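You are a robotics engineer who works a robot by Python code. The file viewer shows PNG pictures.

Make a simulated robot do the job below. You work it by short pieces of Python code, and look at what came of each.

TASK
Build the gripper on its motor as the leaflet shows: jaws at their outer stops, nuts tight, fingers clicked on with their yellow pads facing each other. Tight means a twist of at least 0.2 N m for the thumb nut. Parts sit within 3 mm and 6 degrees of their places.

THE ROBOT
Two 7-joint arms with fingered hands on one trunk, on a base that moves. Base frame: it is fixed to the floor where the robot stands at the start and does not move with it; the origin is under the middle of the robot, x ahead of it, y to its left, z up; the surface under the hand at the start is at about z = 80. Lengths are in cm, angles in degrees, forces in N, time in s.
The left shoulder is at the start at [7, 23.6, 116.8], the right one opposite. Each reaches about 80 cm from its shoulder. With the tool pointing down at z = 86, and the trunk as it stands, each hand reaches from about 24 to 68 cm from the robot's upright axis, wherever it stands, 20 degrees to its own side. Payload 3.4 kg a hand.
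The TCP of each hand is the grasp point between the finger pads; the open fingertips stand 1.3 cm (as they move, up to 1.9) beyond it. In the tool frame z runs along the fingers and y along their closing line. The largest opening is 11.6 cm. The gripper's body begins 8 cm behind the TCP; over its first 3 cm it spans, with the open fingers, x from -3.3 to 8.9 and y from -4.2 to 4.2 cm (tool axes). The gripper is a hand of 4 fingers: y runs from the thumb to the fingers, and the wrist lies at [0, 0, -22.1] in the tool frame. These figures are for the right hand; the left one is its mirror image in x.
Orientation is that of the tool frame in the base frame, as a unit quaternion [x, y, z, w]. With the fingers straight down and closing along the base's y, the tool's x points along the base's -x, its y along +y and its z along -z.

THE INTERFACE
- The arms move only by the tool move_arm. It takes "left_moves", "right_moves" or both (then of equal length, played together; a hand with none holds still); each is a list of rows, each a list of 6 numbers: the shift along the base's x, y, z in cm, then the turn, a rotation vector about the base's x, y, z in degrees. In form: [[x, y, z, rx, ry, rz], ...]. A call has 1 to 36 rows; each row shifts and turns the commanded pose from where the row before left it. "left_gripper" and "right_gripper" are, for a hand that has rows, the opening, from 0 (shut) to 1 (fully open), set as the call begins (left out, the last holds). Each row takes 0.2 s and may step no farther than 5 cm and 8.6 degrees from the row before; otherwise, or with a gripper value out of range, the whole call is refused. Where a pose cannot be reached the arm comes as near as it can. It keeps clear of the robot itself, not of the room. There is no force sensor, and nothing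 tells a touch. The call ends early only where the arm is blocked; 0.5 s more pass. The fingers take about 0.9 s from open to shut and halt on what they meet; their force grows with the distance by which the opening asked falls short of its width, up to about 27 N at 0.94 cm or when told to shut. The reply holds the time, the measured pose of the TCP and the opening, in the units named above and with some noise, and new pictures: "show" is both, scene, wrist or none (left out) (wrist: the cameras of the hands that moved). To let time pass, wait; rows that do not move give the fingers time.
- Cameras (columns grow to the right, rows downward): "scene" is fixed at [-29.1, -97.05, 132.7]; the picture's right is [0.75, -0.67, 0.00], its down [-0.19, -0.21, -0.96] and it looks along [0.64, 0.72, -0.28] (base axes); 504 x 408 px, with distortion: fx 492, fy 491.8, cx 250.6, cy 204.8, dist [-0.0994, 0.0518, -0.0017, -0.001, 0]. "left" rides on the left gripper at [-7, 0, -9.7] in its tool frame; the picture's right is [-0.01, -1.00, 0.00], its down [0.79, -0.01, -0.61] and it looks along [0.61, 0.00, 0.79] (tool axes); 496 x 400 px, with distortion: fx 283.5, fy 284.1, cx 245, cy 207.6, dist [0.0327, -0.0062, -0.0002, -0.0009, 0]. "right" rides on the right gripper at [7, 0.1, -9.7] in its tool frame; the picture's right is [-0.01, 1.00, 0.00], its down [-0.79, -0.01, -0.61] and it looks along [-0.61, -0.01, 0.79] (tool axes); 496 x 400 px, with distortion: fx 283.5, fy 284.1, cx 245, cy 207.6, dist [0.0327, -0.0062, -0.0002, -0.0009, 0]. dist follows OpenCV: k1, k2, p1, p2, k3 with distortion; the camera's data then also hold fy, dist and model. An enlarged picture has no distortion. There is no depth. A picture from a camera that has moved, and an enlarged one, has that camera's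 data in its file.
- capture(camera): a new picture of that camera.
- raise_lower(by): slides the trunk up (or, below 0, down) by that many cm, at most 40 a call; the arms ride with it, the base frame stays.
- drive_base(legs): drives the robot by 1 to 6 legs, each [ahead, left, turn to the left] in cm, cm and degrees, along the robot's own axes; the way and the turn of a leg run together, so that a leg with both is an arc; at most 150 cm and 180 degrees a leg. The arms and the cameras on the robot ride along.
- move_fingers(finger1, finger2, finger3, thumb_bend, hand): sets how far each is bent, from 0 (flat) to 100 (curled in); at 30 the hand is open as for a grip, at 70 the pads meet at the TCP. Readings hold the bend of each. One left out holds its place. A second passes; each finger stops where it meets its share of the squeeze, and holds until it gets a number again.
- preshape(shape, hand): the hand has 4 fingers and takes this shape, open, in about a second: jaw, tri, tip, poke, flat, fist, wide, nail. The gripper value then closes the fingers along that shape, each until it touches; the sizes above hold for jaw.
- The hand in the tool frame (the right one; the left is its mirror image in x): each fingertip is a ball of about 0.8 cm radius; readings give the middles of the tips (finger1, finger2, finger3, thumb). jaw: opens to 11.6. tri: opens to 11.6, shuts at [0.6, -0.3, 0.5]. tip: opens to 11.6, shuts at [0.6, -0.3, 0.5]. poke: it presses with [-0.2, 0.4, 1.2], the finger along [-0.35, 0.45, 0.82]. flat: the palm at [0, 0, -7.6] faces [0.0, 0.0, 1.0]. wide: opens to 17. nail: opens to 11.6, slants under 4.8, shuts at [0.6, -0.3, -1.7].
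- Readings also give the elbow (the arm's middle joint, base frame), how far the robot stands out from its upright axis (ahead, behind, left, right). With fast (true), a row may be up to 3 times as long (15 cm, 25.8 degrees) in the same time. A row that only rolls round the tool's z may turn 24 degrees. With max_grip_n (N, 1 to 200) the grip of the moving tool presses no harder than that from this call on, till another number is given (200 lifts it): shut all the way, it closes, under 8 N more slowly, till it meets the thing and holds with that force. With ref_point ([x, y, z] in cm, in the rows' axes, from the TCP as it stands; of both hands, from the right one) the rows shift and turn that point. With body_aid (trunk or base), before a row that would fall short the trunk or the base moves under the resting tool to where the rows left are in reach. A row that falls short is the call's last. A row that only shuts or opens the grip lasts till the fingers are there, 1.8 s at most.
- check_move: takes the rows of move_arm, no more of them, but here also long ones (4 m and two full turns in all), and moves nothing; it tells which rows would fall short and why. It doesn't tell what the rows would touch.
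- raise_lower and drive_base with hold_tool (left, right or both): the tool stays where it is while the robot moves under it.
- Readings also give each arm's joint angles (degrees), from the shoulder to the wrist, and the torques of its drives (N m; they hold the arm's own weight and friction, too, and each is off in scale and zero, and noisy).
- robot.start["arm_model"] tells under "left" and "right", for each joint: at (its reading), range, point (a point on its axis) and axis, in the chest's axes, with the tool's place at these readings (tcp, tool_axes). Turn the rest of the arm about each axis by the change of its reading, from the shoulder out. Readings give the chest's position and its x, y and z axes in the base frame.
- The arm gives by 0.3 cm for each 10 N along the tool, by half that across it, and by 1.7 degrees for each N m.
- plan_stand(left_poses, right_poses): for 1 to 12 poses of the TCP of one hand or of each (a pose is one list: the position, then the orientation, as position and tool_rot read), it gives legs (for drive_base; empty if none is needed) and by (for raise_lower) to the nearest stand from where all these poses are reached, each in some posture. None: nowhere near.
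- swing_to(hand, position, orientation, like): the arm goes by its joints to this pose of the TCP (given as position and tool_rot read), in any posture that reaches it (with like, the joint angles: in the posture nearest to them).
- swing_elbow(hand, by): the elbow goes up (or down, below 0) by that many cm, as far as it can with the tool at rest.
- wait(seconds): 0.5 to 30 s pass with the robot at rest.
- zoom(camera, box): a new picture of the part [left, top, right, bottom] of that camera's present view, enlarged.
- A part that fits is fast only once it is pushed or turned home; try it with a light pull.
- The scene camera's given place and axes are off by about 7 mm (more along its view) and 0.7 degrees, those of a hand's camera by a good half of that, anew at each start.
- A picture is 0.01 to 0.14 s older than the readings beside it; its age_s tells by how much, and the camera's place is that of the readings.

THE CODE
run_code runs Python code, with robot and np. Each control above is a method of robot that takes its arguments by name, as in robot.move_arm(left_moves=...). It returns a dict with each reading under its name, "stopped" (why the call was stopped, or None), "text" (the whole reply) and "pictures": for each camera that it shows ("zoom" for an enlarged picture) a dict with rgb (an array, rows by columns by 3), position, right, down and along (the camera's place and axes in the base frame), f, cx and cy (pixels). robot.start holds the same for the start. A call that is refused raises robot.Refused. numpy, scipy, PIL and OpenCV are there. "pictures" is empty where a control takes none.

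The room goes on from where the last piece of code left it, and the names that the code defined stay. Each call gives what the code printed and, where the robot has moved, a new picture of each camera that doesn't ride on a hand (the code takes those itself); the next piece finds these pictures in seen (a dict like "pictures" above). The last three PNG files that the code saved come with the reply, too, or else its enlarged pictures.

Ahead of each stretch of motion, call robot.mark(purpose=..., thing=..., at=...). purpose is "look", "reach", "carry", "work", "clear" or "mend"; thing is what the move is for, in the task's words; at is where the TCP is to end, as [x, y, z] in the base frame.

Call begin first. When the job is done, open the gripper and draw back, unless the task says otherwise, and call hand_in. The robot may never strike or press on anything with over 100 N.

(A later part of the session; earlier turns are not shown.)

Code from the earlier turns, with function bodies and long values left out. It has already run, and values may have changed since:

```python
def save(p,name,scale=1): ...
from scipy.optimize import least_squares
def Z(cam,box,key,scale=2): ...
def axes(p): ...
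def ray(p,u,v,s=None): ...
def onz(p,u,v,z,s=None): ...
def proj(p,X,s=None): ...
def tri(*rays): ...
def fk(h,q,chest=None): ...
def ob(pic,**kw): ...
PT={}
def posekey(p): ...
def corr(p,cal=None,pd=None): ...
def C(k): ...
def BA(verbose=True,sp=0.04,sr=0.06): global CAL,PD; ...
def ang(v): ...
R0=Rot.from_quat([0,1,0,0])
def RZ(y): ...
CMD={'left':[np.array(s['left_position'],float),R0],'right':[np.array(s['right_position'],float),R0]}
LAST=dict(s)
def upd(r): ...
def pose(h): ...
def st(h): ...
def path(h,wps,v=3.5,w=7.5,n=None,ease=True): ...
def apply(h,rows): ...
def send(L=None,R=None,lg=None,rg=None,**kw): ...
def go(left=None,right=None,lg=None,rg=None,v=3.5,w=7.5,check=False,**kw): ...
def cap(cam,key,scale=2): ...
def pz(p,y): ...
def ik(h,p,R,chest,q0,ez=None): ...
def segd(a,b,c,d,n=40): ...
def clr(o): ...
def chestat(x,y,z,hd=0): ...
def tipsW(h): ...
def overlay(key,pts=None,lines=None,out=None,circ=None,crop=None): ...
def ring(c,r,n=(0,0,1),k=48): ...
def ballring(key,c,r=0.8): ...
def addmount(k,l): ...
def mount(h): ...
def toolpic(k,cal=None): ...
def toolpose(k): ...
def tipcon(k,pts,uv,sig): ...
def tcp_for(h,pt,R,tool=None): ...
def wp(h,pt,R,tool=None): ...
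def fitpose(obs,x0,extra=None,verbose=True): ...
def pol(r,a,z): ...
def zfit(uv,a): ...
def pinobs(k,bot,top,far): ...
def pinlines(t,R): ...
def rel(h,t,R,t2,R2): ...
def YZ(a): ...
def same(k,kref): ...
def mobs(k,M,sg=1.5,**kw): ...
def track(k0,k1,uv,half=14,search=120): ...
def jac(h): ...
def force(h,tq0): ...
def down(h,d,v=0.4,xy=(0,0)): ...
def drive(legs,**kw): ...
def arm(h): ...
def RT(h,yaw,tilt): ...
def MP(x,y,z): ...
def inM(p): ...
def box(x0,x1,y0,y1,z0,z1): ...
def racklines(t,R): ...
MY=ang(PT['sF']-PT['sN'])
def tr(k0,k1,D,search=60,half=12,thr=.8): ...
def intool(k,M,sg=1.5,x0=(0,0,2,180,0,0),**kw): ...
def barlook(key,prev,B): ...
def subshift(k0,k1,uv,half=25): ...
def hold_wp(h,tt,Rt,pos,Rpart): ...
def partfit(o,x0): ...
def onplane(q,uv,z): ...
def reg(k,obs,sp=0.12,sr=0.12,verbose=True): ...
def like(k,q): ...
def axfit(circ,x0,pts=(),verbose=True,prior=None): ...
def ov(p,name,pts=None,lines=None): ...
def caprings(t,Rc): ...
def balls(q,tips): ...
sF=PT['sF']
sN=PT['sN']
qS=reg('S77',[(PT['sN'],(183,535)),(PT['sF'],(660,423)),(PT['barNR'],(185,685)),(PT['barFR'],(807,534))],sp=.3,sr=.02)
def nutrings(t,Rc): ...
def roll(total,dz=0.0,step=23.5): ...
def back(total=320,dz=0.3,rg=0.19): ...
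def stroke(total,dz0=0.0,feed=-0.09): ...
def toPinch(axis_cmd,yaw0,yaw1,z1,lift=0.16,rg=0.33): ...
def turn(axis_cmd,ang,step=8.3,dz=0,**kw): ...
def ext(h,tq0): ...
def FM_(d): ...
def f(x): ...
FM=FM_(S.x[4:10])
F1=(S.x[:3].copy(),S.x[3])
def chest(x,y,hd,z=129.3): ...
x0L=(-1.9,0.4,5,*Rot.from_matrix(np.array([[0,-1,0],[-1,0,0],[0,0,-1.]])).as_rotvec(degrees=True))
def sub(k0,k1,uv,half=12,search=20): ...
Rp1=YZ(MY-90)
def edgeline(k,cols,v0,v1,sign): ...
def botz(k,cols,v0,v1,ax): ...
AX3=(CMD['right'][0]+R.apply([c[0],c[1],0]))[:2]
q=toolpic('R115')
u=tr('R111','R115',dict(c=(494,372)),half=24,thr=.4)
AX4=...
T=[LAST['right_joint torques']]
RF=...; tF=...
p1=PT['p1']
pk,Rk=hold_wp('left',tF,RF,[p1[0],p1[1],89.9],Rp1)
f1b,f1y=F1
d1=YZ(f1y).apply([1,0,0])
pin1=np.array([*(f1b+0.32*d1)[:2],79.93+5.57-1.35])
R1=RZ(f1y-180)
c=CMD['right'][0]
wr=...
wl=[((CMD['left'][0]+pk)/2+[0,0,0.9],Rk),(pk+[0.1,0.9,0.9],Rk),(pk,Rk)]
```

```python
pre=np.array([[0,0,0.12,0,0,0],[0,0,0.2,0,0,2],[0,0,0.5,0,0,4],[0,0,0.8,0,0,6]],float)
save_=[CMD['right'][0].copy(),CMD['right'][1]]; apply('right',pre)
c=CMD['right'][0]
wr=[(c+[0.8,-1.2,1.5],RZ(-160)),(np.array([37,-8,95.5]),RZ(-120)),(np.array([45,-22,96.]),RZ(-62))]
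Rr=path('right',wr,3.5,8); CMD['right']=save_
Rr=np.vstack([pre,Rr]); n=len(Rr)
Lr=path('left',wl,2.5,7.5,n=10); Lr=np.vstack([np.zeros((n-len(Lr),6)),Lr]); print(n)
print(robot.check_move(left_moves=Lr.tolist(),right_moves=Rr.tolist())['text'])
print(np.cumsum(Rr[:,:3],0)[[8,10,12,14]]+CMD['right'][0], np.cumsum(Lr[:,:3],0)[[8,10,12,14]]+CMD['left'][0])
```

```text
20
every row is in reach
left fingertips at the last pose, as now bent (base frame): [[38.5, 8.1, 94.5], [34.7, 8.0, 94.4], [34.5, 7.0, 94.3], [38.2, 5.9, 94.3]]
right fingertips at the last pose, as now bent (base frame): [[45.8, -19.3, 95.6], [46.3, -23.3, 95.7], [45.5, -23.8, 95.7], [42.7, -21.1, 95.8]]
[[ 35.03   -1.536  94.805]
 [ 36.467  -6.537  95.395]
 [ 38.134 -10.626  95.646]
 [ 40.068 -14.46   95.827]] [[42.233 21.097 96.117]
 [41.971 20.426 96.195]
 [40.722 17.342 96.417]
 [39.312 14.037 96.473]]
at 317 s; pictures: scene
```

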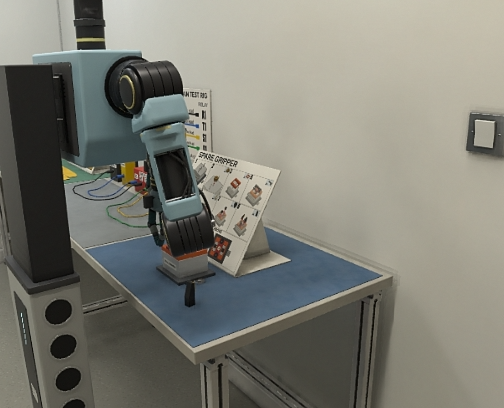

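```python
robot.mark(purpose='clear',thing='second thumb nut',at=[45,-22,96])
send(R=Rr[:10],rg=0.3)
robot.mark(purpose='carry',thing='finger',at=[36.4,7.1,92.5])
send(L=Lr[10:],R=Rr[10:]); st('left'); st('right')
Z('left',[130,30,370,240],'L119'); addmount('L119',LAST); Z('scene',[158,208,208,256],'S119')
```

```text
NOTE ["right joints allow a turn about the tool's z of: [50.0, -320.0]"]
NOTE ["left joints allow a turn about the tool's z of: [190.0, -150.0]", "right joints allow a turn about the tool's z of: [150.0, -190.0]"]
left t 322.7 pos [36.59  7.33 94.82] rpy [ 7.567  0.248 -7.222] cmd [36.564  7.368 95.029] w 0.66 
  q [89.5, 7.6, -114.7, 124.2, -101.3, 76.8, 25.0] tq [8.59, 0.65, 4.31, 0.72, -0.13, 0.08, 0.22] elbow [49.39, 29.98, 127.89] 
  tips [[-1.94, 0.95, 0.43], [1.94, 0.43, 0.35], [1.92, -0.61, 0.35], [-1.92, -1.21, 0.42]] bend [69.0, 72.0, 71.0, 66.0]
right t 322.7 pos [ 45.05 -22.01  96.04] rpy [  0.098   0.059 -61.849] cmd [ 45. -22.  96.] w 3.57 
  q [45.8, 76.8, -67.1, 131.3, 69.4, -81.1, 21.9] tq [7.21, 5.38, 4.24, 2.42, 0.02, 0.09, -0.12] elbow [23.61, -42.89, 123.94] 
  tips [[1.97, 2.53, 0.37], [-1.81, 2.51, 0.39], [-1.89, -2.47, 0.34], [1.71, -2.63, 0.42]] bend [58.0, 58.0, 58.0, 57.0]
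at 323 s; pictures: scene, L119.png, S119.png
```

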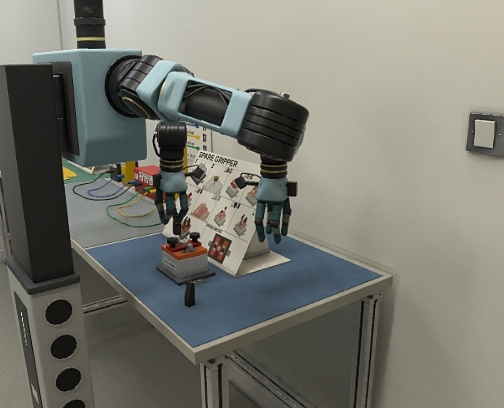

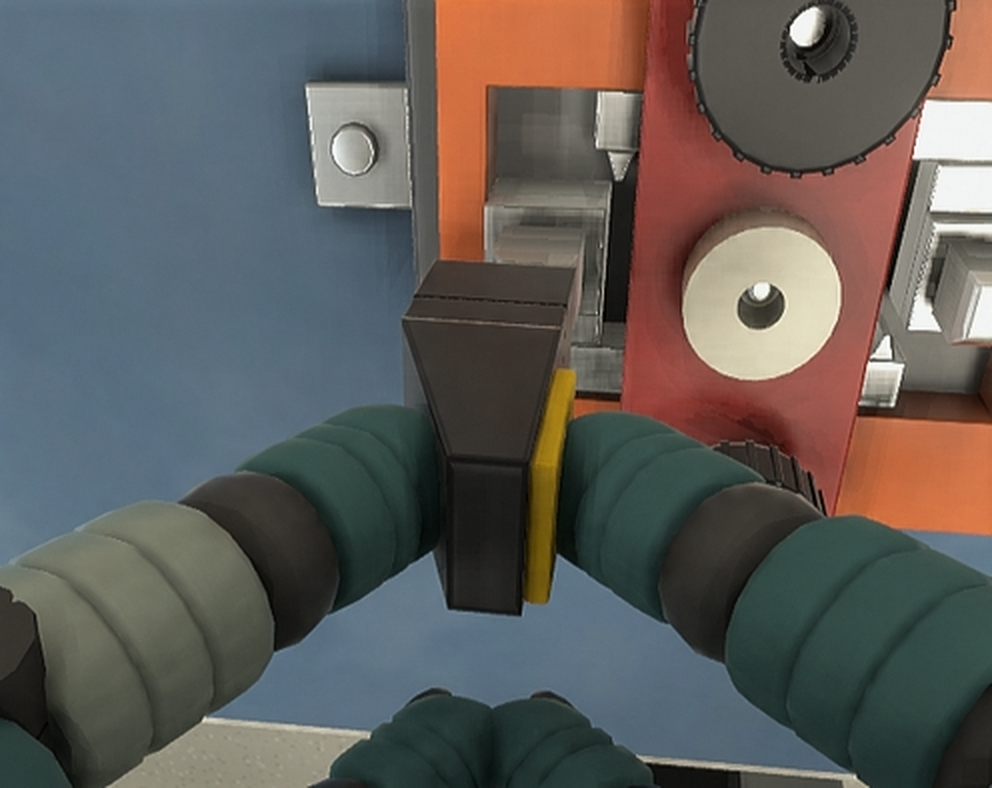

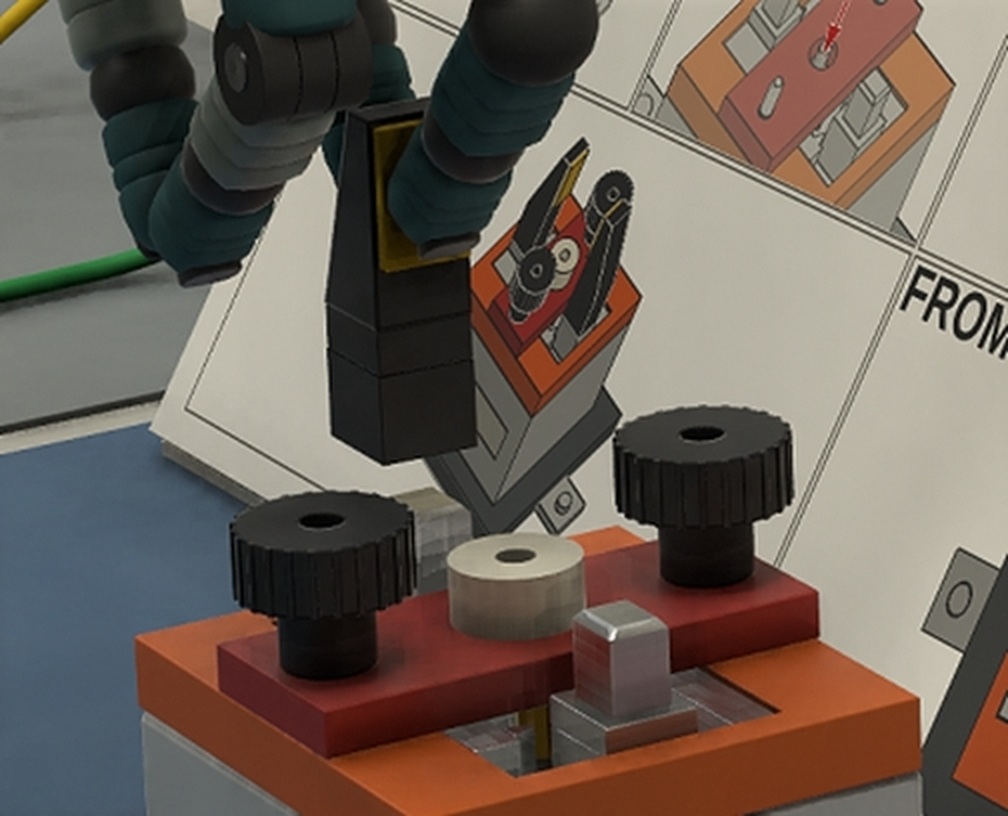

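```python
qS9=like('S119',qS)
nF=np.array([sF[0],sF[1],90.2]); nN=np.array([sN[0],sN[1],90.2])
print('scene check',proj(qS9,np.array([nF,nN,PT['p2'],PT['p1']])).round(0))
qL=reg('L119',[(PT['yFL'],(487,86)),(PT['sh'],(761,290)),(nF,(818,42)),(MP(-0.03,-0.03,88.92),(761,306))])
oL=dict(bBL=(434,260),bFL=(574,268),sBL=(412,295),sFL=(565,306),mBL=(402,319),mFL=(560,326),tBL=(446,455),tFL=(528,461),tBR=(447,609),tFR=(523,616))
oS=dict(bBR=(332,433),bFR=(386,465),bFL=(477,446),sBR=(329,347),sFR=(382,377),sFL=(474,359),mBR=(327,303),mFR=(380,331),mFL=(471,313),tBR=(345,112))
def fobs(q,o,sg=1.5): return [(q,FM[n],np.array(uv,float),sg) for n,uv in o.items()]
t,R=fitpose(fobs(qL,oL)+fobs(qS9,oS),[p1[0],p1[1],89.8,0,0,-96]); print(inM(t),(YZ(MY).inv()*R*YZ(90)).as_euler('xyz',degrees=True))
def boxl(c,a,b,z): return np.array([MP(c[0]+i*a,c[1]+j*b,z) for i,j in [(1,1),(1,-1),(-1,-1),(-1,1),(1,1)]])
Z('left',[225,50,295,120],'L120'); q2=like('L120',qL)
c1=inM(p1); ov(q2,'a',None,[boxl(c1,.5,.6,87.5),boxl(c1,.8,.8,87.5),boxl(c1,.5,.6,88.8)])
ov(qS9,'b',[t+R.apply(v) for v in FM.values()],[boxl(c1,.5,.6,88.8),boxl(inM(PT['p2']),.5,.6,88.8),boxl(inM(PT['p2']),.5,.6,87.5),boxl(inM(PT['p2']),.8,.8,87.5)])
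```

```text
scene check [[703. 434.]
 [323. 521.]
 [621. 613.]
 [425. 499.]]
reg [ 0.065 -0.045 -0.005 -0.049 -0.032 -0.041] res [ 1.1 -2.3 -2.3  0.2 -1.1  0.1  3.2  1.6]
rms 0.81 sd [0.009 0.01  0.008 0.165 0.146 0.303]
[-0.089  3.463 89.845] [-0.276  0.357 -0.899]
at 323 s; pictures: L120.png, a.png, b.png
```

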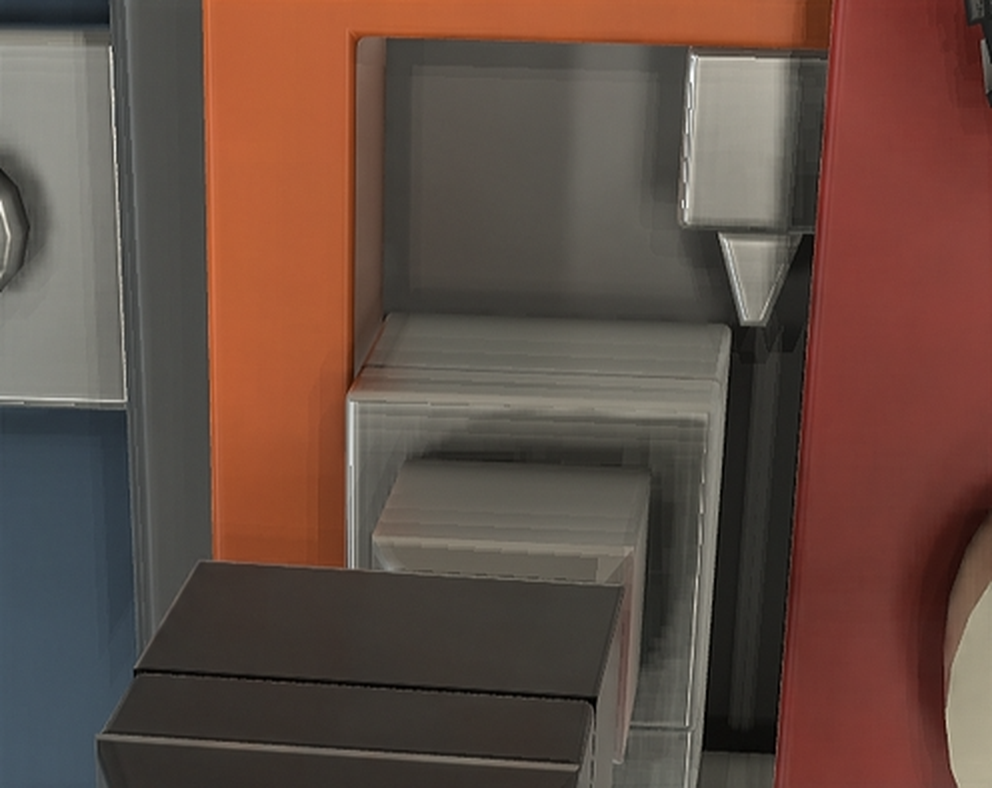

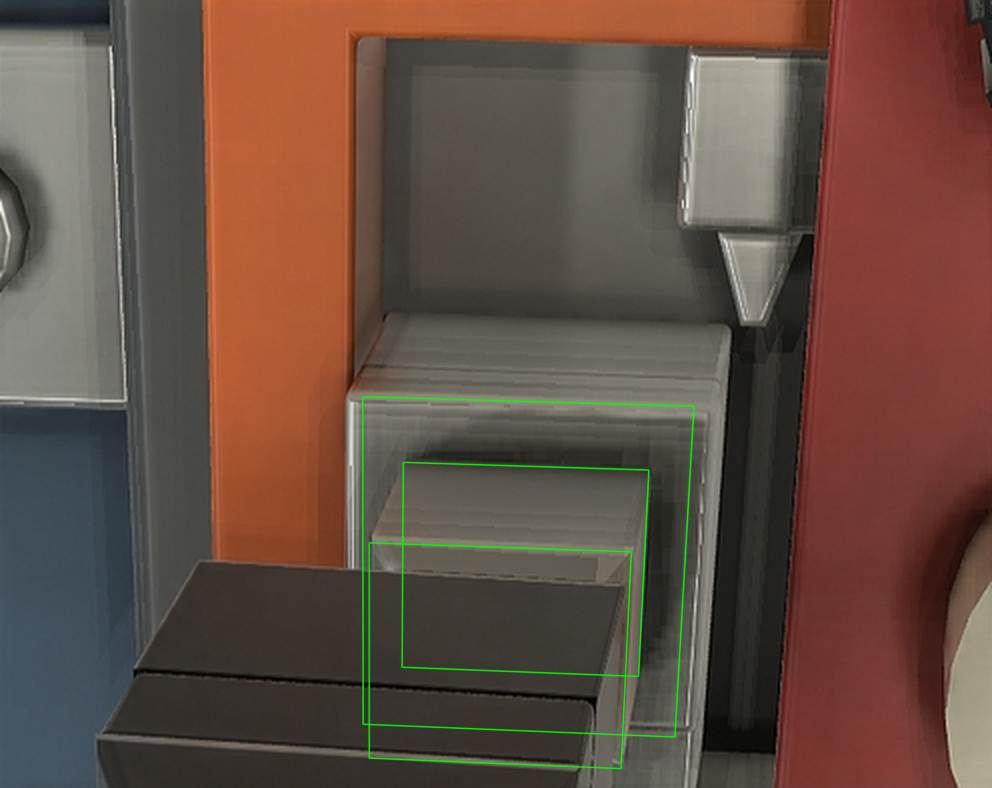

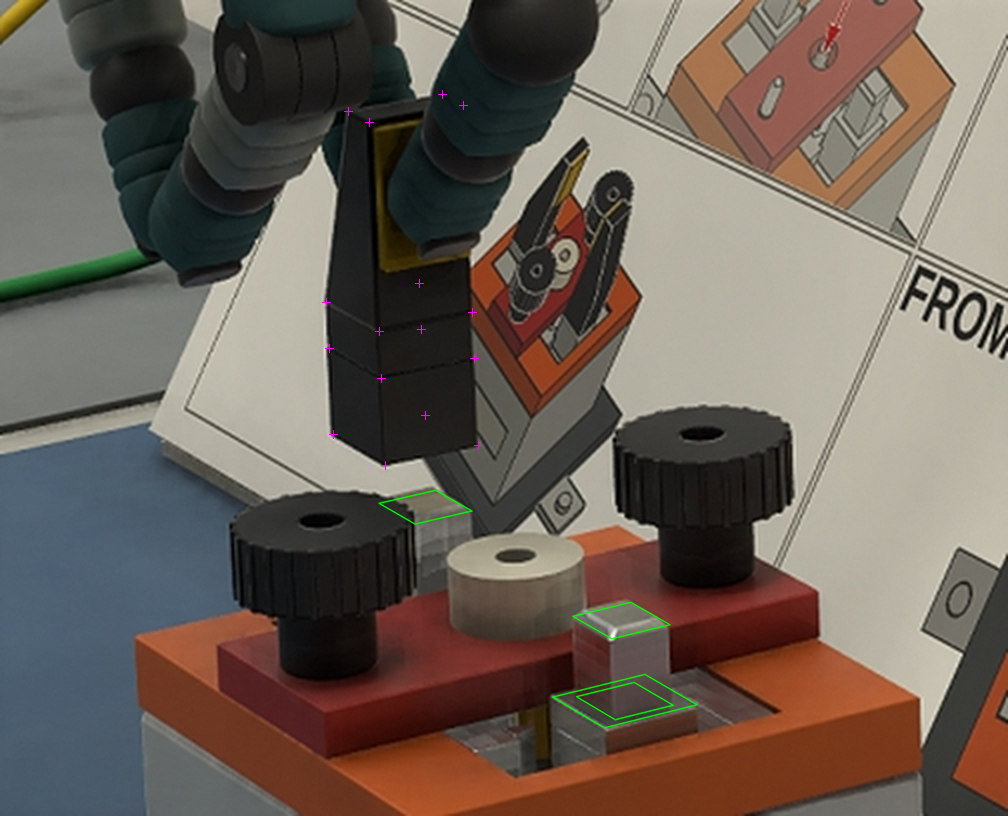

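```python
def trackfit(kL0,kL1,kS0,kS1,oL,oS,LMw,x0,Rref,search=90):
    m=tr(kL0,kL1,{i:uv for i,(w_,uv) in enumerate(LMw)},search=search,thr=.7)
    LM1=[(LMw[i][0],uv) for i,uv in m.items()]; qL=reg(kL1,LM1)
    oL1=tr(kL0,kL1,oL,search=30,half=8,thr=.6); oS1=tr(kS0,kS1,oS,search=search,half=8,thr=.6)
    t,R=fitpose(fobs(qL,oL1)+fobs(like(kS1,qS),oS1),x0); print('part',inM(t),(YZ(MY).inv()*R*Rref.inv()*YZ(MY)).as_euler('xyz',degrees=True),len(oL1),len(oS1))
    return t,R,qL,oL1,oS1,LM1
d=YZ(MY).apply([0.12,-0.30,0])
send(L=[[d[0]*.6,d[1]*.6,-0.2,0,0,0.5],[d[0]*.4,d[1]*.4,-0.25,0,0,0.4],[0,0,-0.2,0,0,0]]); st('left')
Z('left',[130,30,370,240],'L121'); Z('scene',[158,208,208,256],'S121')
LMw=[(PT['yFL'],(487,86)),(PT['sh'],(761,290)),(nF,(818,42)),(MP(-0.03,-0.03,88.92),(761,306))]
t,R,qL,oL1,oS1,LM1=trackfit('L119','L121','S119','S121',oL,oS,LMw,[p1[0],p1[1],89.2,0,0,-96],Rp1)
```

```text
NOTE ["left joints allow a turn about the tool's z of: [190.0, -150.0]"]
left t 324.0 pos [36.53  6.99 94.21] rpy [ 7.791  0.346 -6.757] cmd [36.652  7.058 94.379] w 0.66 
  q [88.6, 6.7, -115.2, 122.5, -101.8, 76.4, 25.1] tq [8.78, 0.3, 4.55, 0.71, -0.1, 0.19, 0.18] elbow [48.98, 29.2, 127.36] 
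  tips [[-1.94, 0.95, 0.43], [1.94, 0.43, 0.35], [1.92, -0.61, 0.35], [-1.92, -1.21, 0.42]] bend [69.0, 72.0, 71.0, 66.0]
reg [ 0.096 -0.03  -0.006 -0.043 -0.071 -0.043] res [ 0.4 -3.4 -1.3 -0.9 -1.3  0.9  3.6  2.1]
rms 12.45 sd [0.012 0.013 0.011 0.199 0.163 0.348]
part [ 0.035  3.136 89.176] [-0.062  0.719 -0.268] 10 10
at 324 s; pictures: scene, L121.png, S121.png
```

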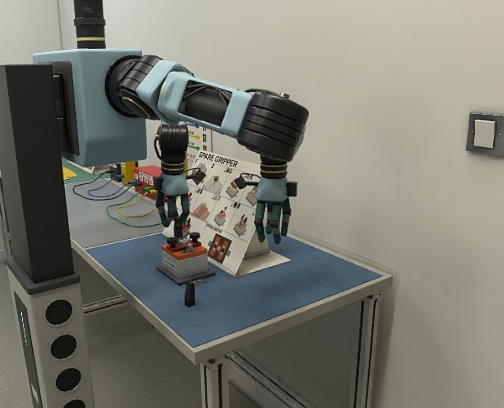

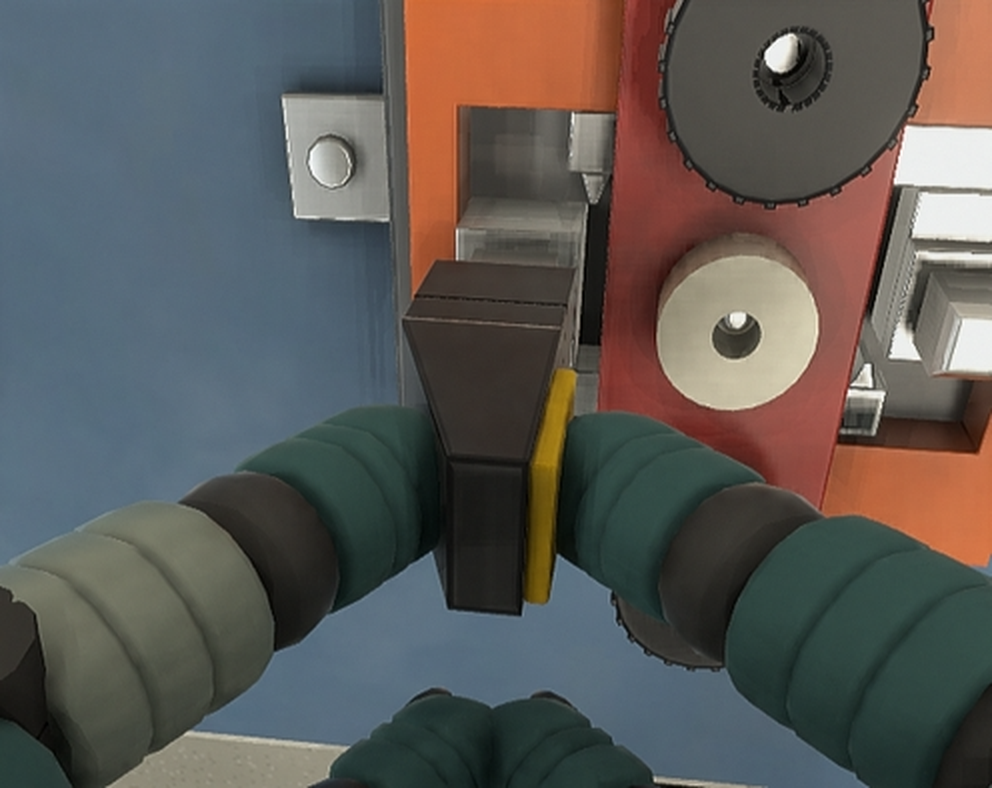

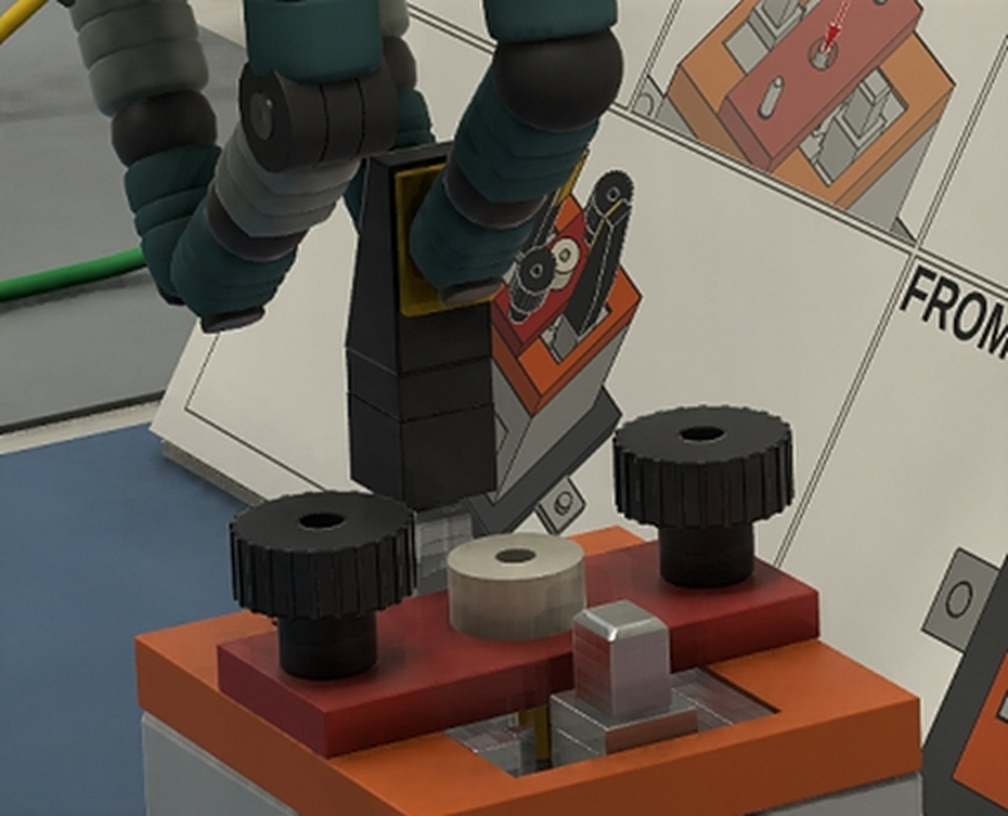

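```python
tq0=list(LAST['left_joint torques'])
send(L=[[0,0,-0.15,0,0,0],[0,0,-0.2,0,0,0],[0,0,-0.25,0,0,0],[0,0,-0.25,0,0,0],[0,0,-0.2,0,0,0]]); st('left'); print(force('left',tq0))
Z('left',[130,30,370,240],'L122'); Z('scene',[158,208,208,256],'S122')
```

```text
NOTE ["left joints allow a turn about the tool's z of: [200.0, -170.0]"]
left t 325.6 pos [36.55  6.89 93.04] rpy [ 7.675  0.354 -6.986] cmd [36.652  7.058 93.329] w 0.62 
  q [87.4, 6.3, -116.7, 121.4, -103.4, 75.5, 25.0] tq [9.0, 0.9, 4.39, 0.41, -0.05, 0.24, 0.13] elbow [49.15, 29.16, 126.88] 
  tips [[-1.91, 0.84, 0.42], [1.94, 0.43, 0.35], [1.92, -0.61, 0.35], [-1.97, -1.27, 0.39]] bend [69.0, 72.0, 71.0, 66.0]
[-0.933 -0.639  0.152]
at 326 s; pictures: scene, L122.png, S122.png
```

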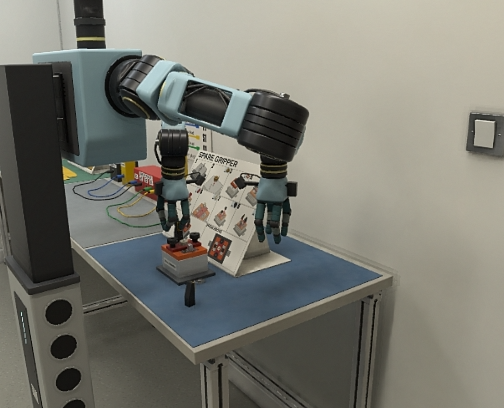

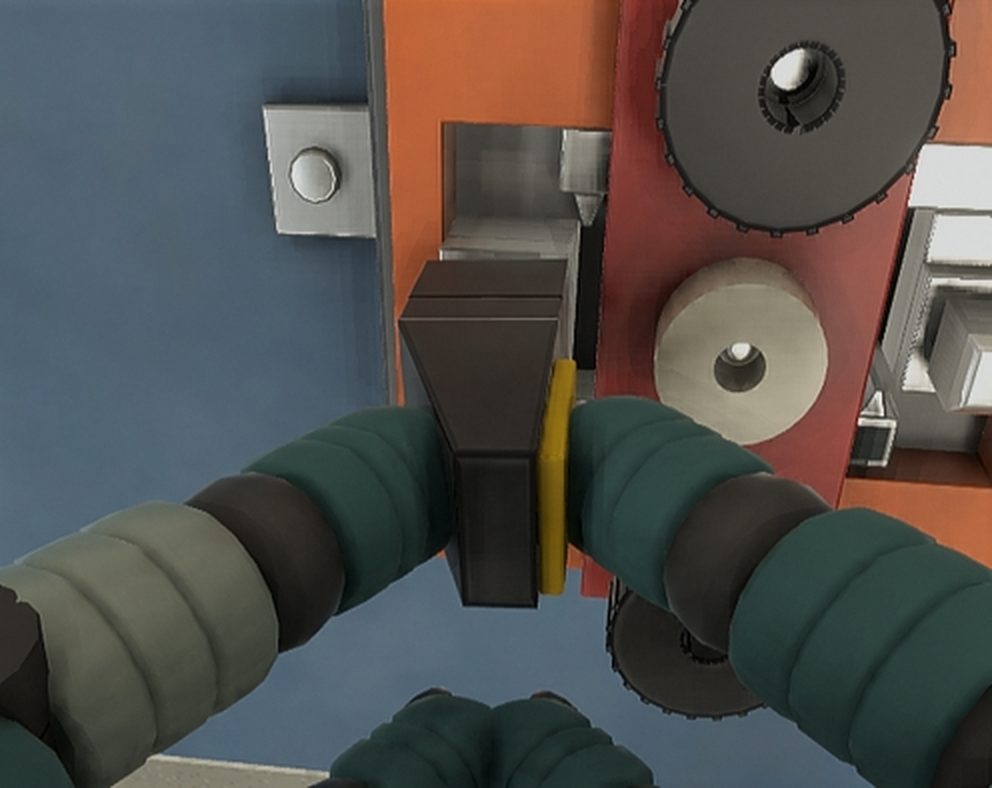

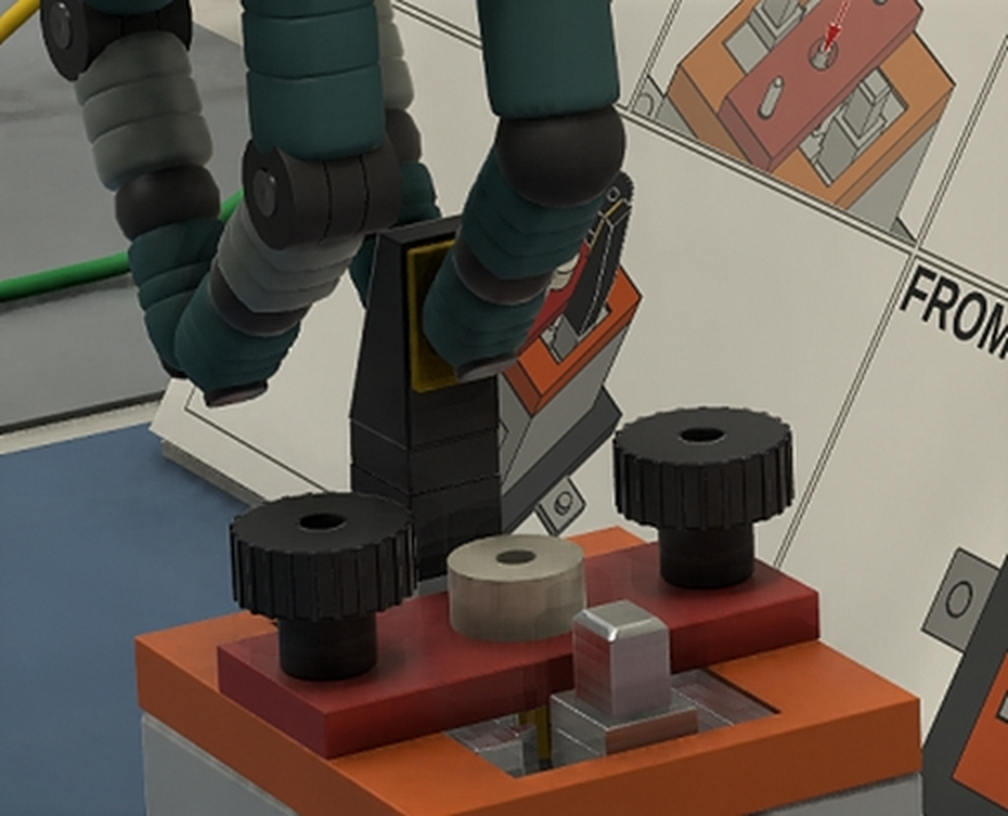

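```python
LMw=[(PT['yFL'],(442,122)),(PT['sh'],(741,351)),(nF,(803,86)),(MP(-0.03,-0.03,88.92),(740,370))]
qL=reg('L122',LMw)
oL=dict(bBL=(426,261),bFL=(569,260),sBL=(407,296),sFL=(562,298),mBL=(399,318),mFL=(557,320),tBL=(455,450),tFL=(540,452),tBR=(463,606),tFR=(537,608))
oS=dict(mBR=(351,418),mFR=(410,447),mFL=(499,426),sBR=(352,464),sFR=(412,494),sFL=(501,474),tBR=(379,232),tFR=(404,243))
t,R=fitpose(fobs(qL,oL)+fobs(like('S122',qS),oS),[p1[0],p1[1],88.1,0,0,-96]); print(inM(t),(YZ(MY).inv()*R*YZ(90)).as_euler('xyz',degrees=True))
```

```text
reg [ 0.04   0.083 -0.137 -0.023 -0.079 -0.026] res [ 0.3 -2.4 -1.2 -1.3 -1.8  1.4  5.   1.2]
rms 0.96 sd [0.009 0.011 0.009 0.16  0.162 0.302]
[ 0.083  3.164 87.995] [1.633 0.664 1.785]
at 326 s; pictures: none, as the robot has not moved
```

```python
robot.mark(purpose='work',thing='finger',at=[36.5,7.0,92.4])
tq0=list(LAST['left_joint torques'])
send(L=[[-0.04,0.08,-0.15,0,0,0],[0,0,-0.2,0,0,0],[0,0,-0.2,0,0,0],[0,0,-0.15,0,0,0],[0,0,-0.15,0,0,0]]); st('left'); print(force('left',tq0))
Z('left',[130,30,370,240],'L123'); Z('scene',[158,208,208,256],'S123'); Z('left',[215,60,295,130],'L123z')
print(tr('S122','S123',dict(sFR=(412,494),mFL=(499,426),tFR=(404,243),nail=(235,395)),half=8,thr=.5))
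```

```text
NOTE ["left joints allow a turn about the tool's z of: [200.0, -170.0]"]
left t 327.3 pos [36.5   6.96 92.58] rpy [ 7.583 -0.01  -6.781] cmd [36.612  7.138 92.479] w 0.7 
  q [86.9, 6.0, -117.4, 120.9, -104.4, 75.1, 25.3] tq [6.55, -0.2, 2.56, -0.04, -0.33, -0.31, 0.19] elbow [49.1, 29.12, 126.76] 
  tips [[-1.9, 0.94, 0.43], [1.94, 0.43, 0.35], [1.92, -0.61, 0.35], [-1.87, -1.22, 0.43]] bend [69.0, 72.0, 71.0, 66.0]
[ 1.786  2.535 11.169]
{'sFR': (np.float64(411.0), np.float64(493.0)), 'mFL': (np.float64(499.0), np.float64(426.0)), 'tFR': (np.float64(401.0), np.float64(267.0)), 'nail': (np.float64(251.0), np.float64(422.0))}
at 327 s; pictures: scene, L123.png, S123.png, L123z.png
```

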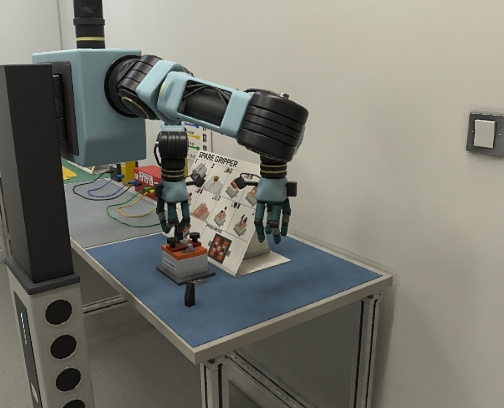

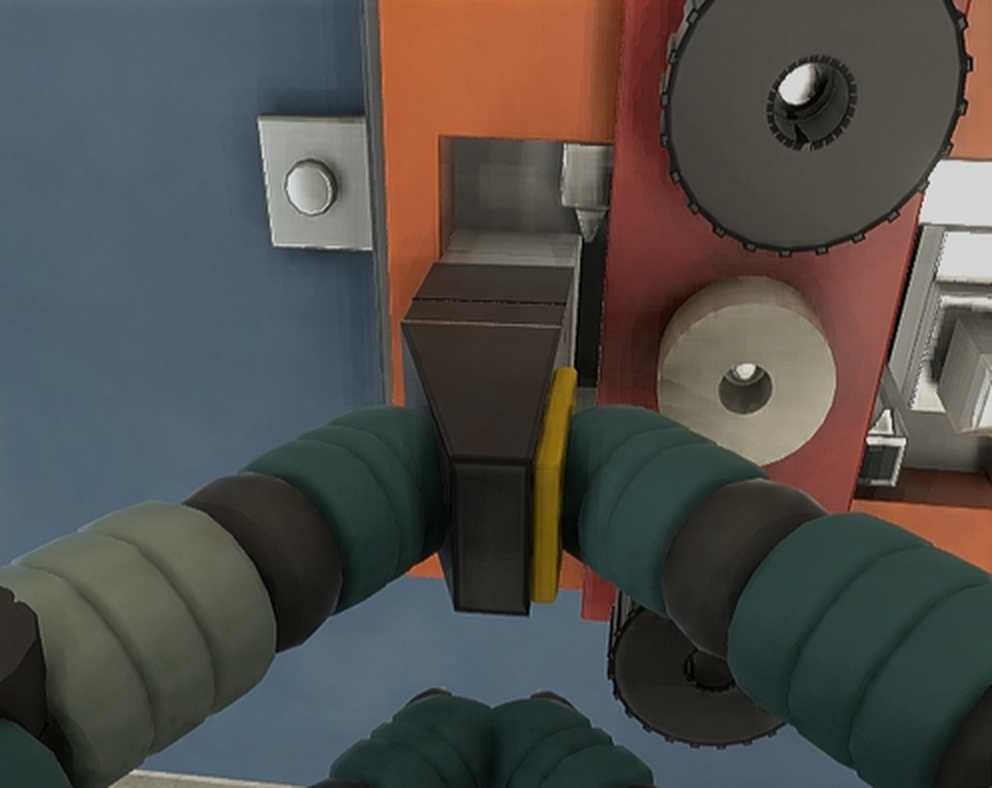

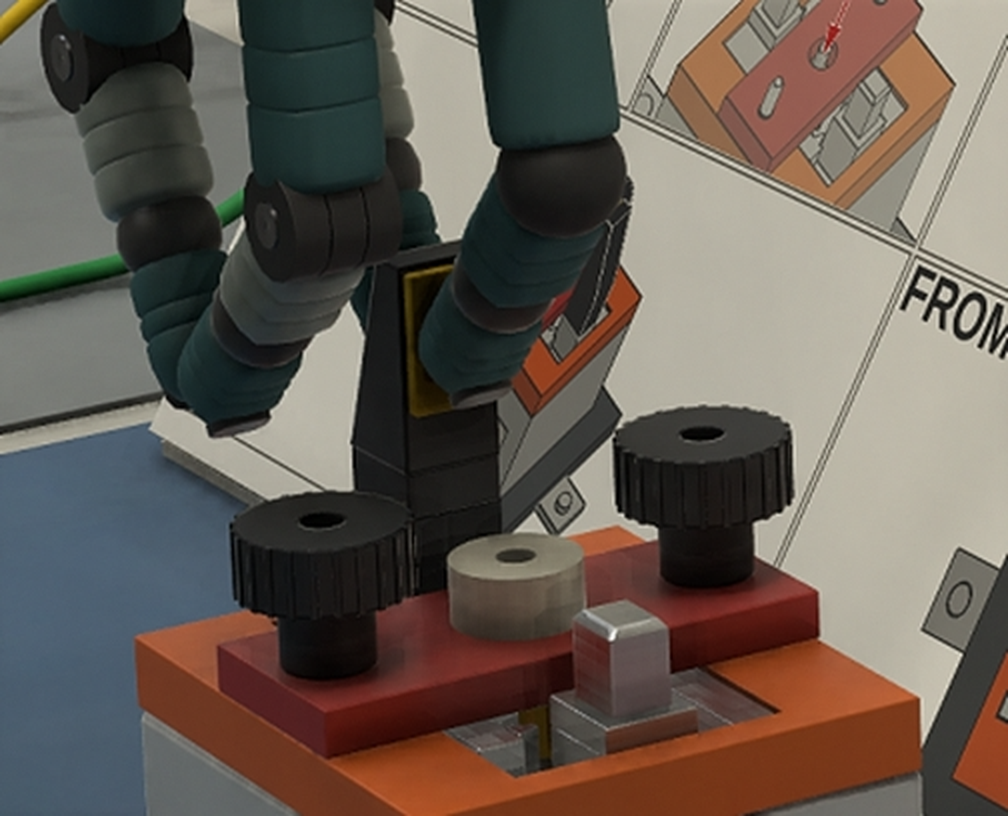

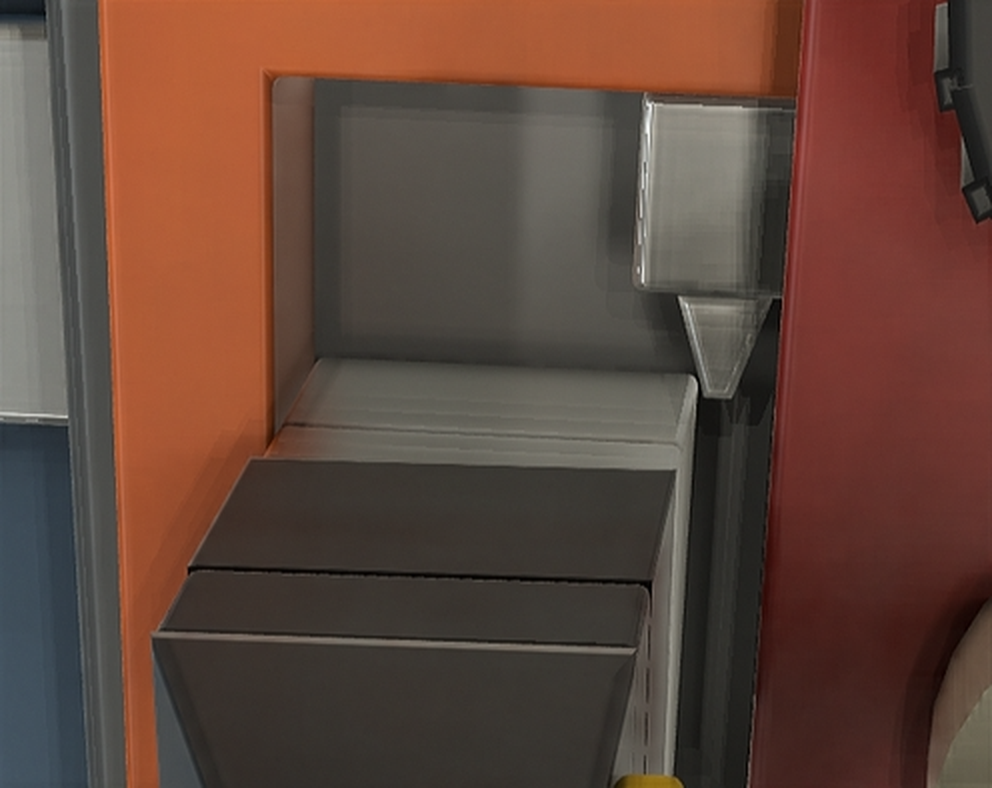

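```python
def seatz(k,uvs,c,Rp,near=(0,0)):
    """height of the part from scene corners, the part taken as upright on centre c"""
    def f(x): return np.concatenate([proj(like(k,qS),np.array([x[0],x[1],x[2]])+Rp.apply(FM[n]))[0]-np.array(uv) for n,uv in uvs.items()]+[(x[:2]-c[:2])*60])
    S=least_squares(f,[c[0],c[1],87.6]); return inM(S.x)
print(seatz('S123',dict(mBR=(353,446),mFR=(408,472),mFL=(499,453),sFR=(411,519),sFL=(501,500),tFR=(400,267)),p1,Rp1))
send(L=[[0,0,-0.13,0,0,0],[0,0,-0.14,0,0,0],[0,0,-0.13,0,0,0]]); st('left'); print(force('left',tq0))
Z('left',[130,30,370,240],'L124'); Z('scene',[158,208,208,256],'S124'); Z('left',[215,60,295,130],'L124z')
print(sub('S123','S124',(405,275),half=8),sub('S123','S124',(420,410),half=8))
```

```text
[ 0.088  3.11  87.574]
NOTE ["left joints allow a turn about the tool's z of: [200.0, -170.0]"]
left t 328.3 pos [36.63  7.06 92.41] rpy [ 7.496 -0.474 -6.811] cmd [36.612  7.138 92.079] w 0.76 
  q [86.8, 6.0, -117.7, 121.0, -105.0, 75.0, 25.6] tq [4.55, -0.05, -1.0, -0.55, -0.02, -0.41, 0.21] elbow [48.89, 28.97, 126.62] 
  tips [[-1.9, 0.94, 0.43], [1.94, 0.43, 0.35], [1.92, -0.61, 0.35], [-1.84, -1.19, 0.26]] bend [69.0, 72.0, 71.0, 66.0]
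[ 2.329  0.62  22.725]
[-0.47  0.1   0.98] [-0.5   0.44  0.96]
at 328 s; pictures: scene, L124.png, S124.png, L124z.png
```

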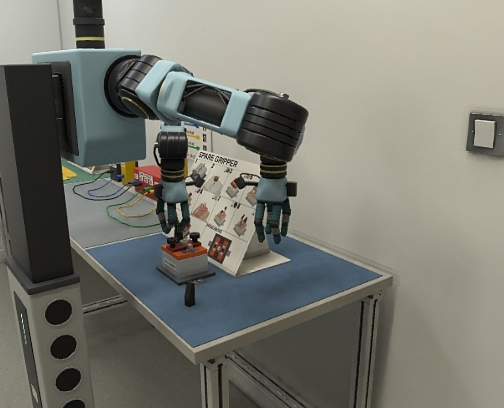

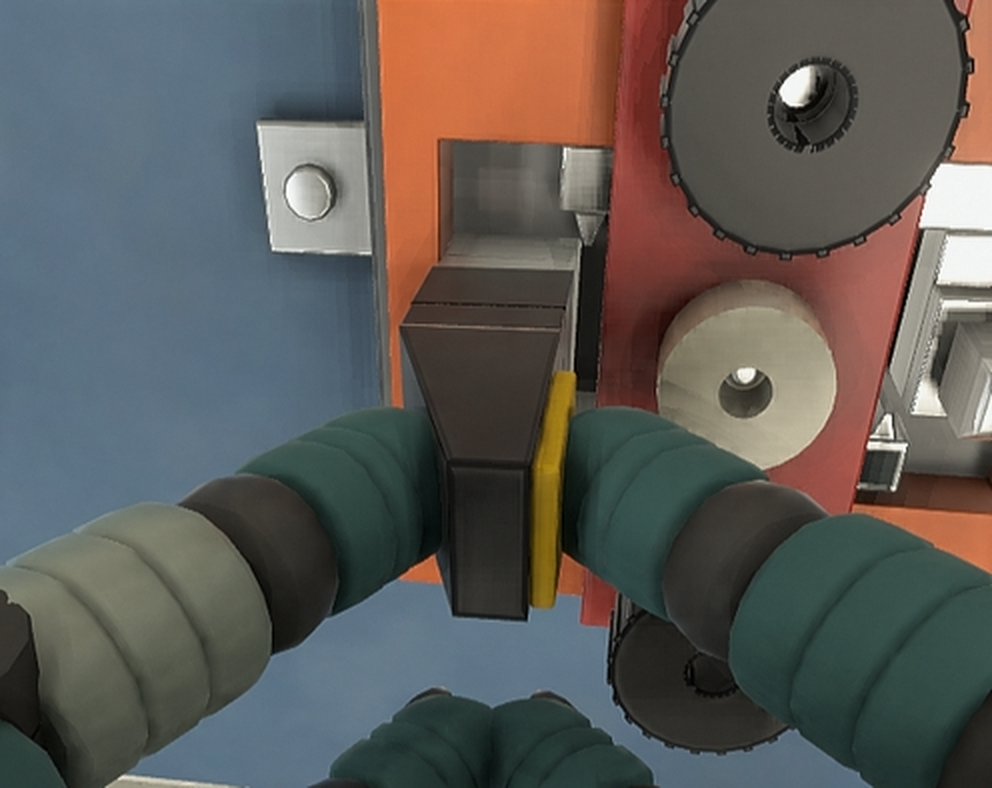

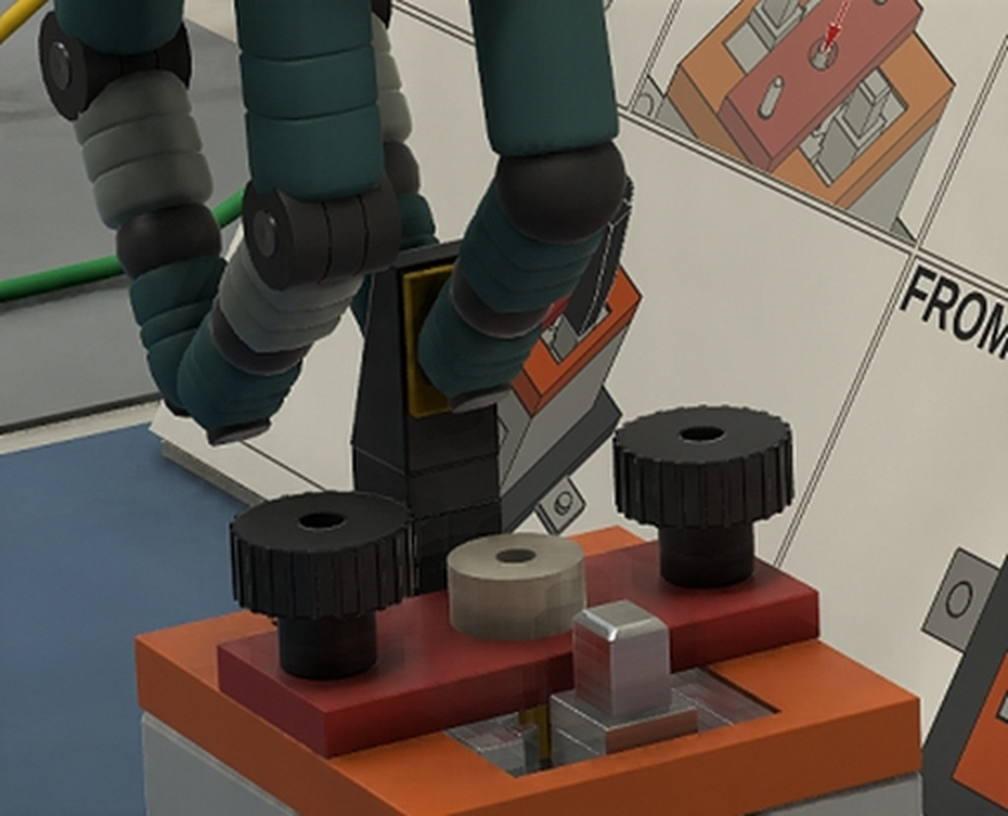

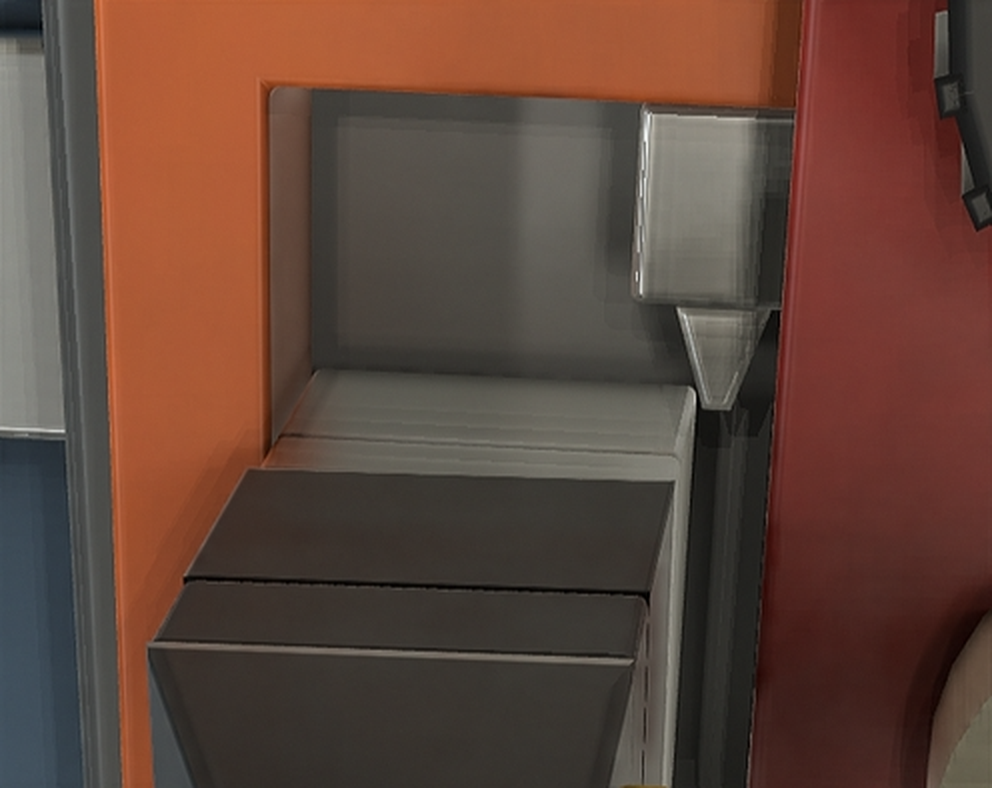

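```python
send(L=[[0,0,0.3,0,0,0],[0,0,0.3,0,0,0],[0,0,0.2,0,0,0],[0,0,0.18,0,0,0]]); st('left'); print(force('left',tq0))
Z('scene',[158,208,208,256],'S125'); Z('left',[215,60,295,130],'L125z')
print(sub('S124','S125',(405,275),half=8),sub('S124','S125',(420,410),half=8),sub('S124','S125',(235,425),half=8))
```

```text
NOTE ["left joints allow a turn about the tool's z of: [200.0, -170.0]"]
left t 329.3 pos [36.45  7.07 92.57] rpy [ 7.675  0.354 -6.986] cmd [36.612  7.138 93.059] w 0.76 
  q [87.0, 6.3, -117.2, 121.2, -104.1, 75.2, 25.1] tq [8.86, 0.46, 5.4, 1.57, 0.08, 0.69, 0.16] elbow [49.09, 28.95, 126.68] 
  tips [[-1.9, 0.94, 0.43], [1.94, 0.43, 0.35], [1.92, -0.61, 0.35], [-1.84, -1.19, 0.26]] bend [69.0, 72.0, 71.0, 66.0]
[ 1.928 -0.693 -5.01 ]
[-3.95 -4.11  0.95] [-2.55 -3.98  0.89] [  0.78 -13.02   0.97]
at 329 s; pictures: scene, S125.png, L125z.png
```

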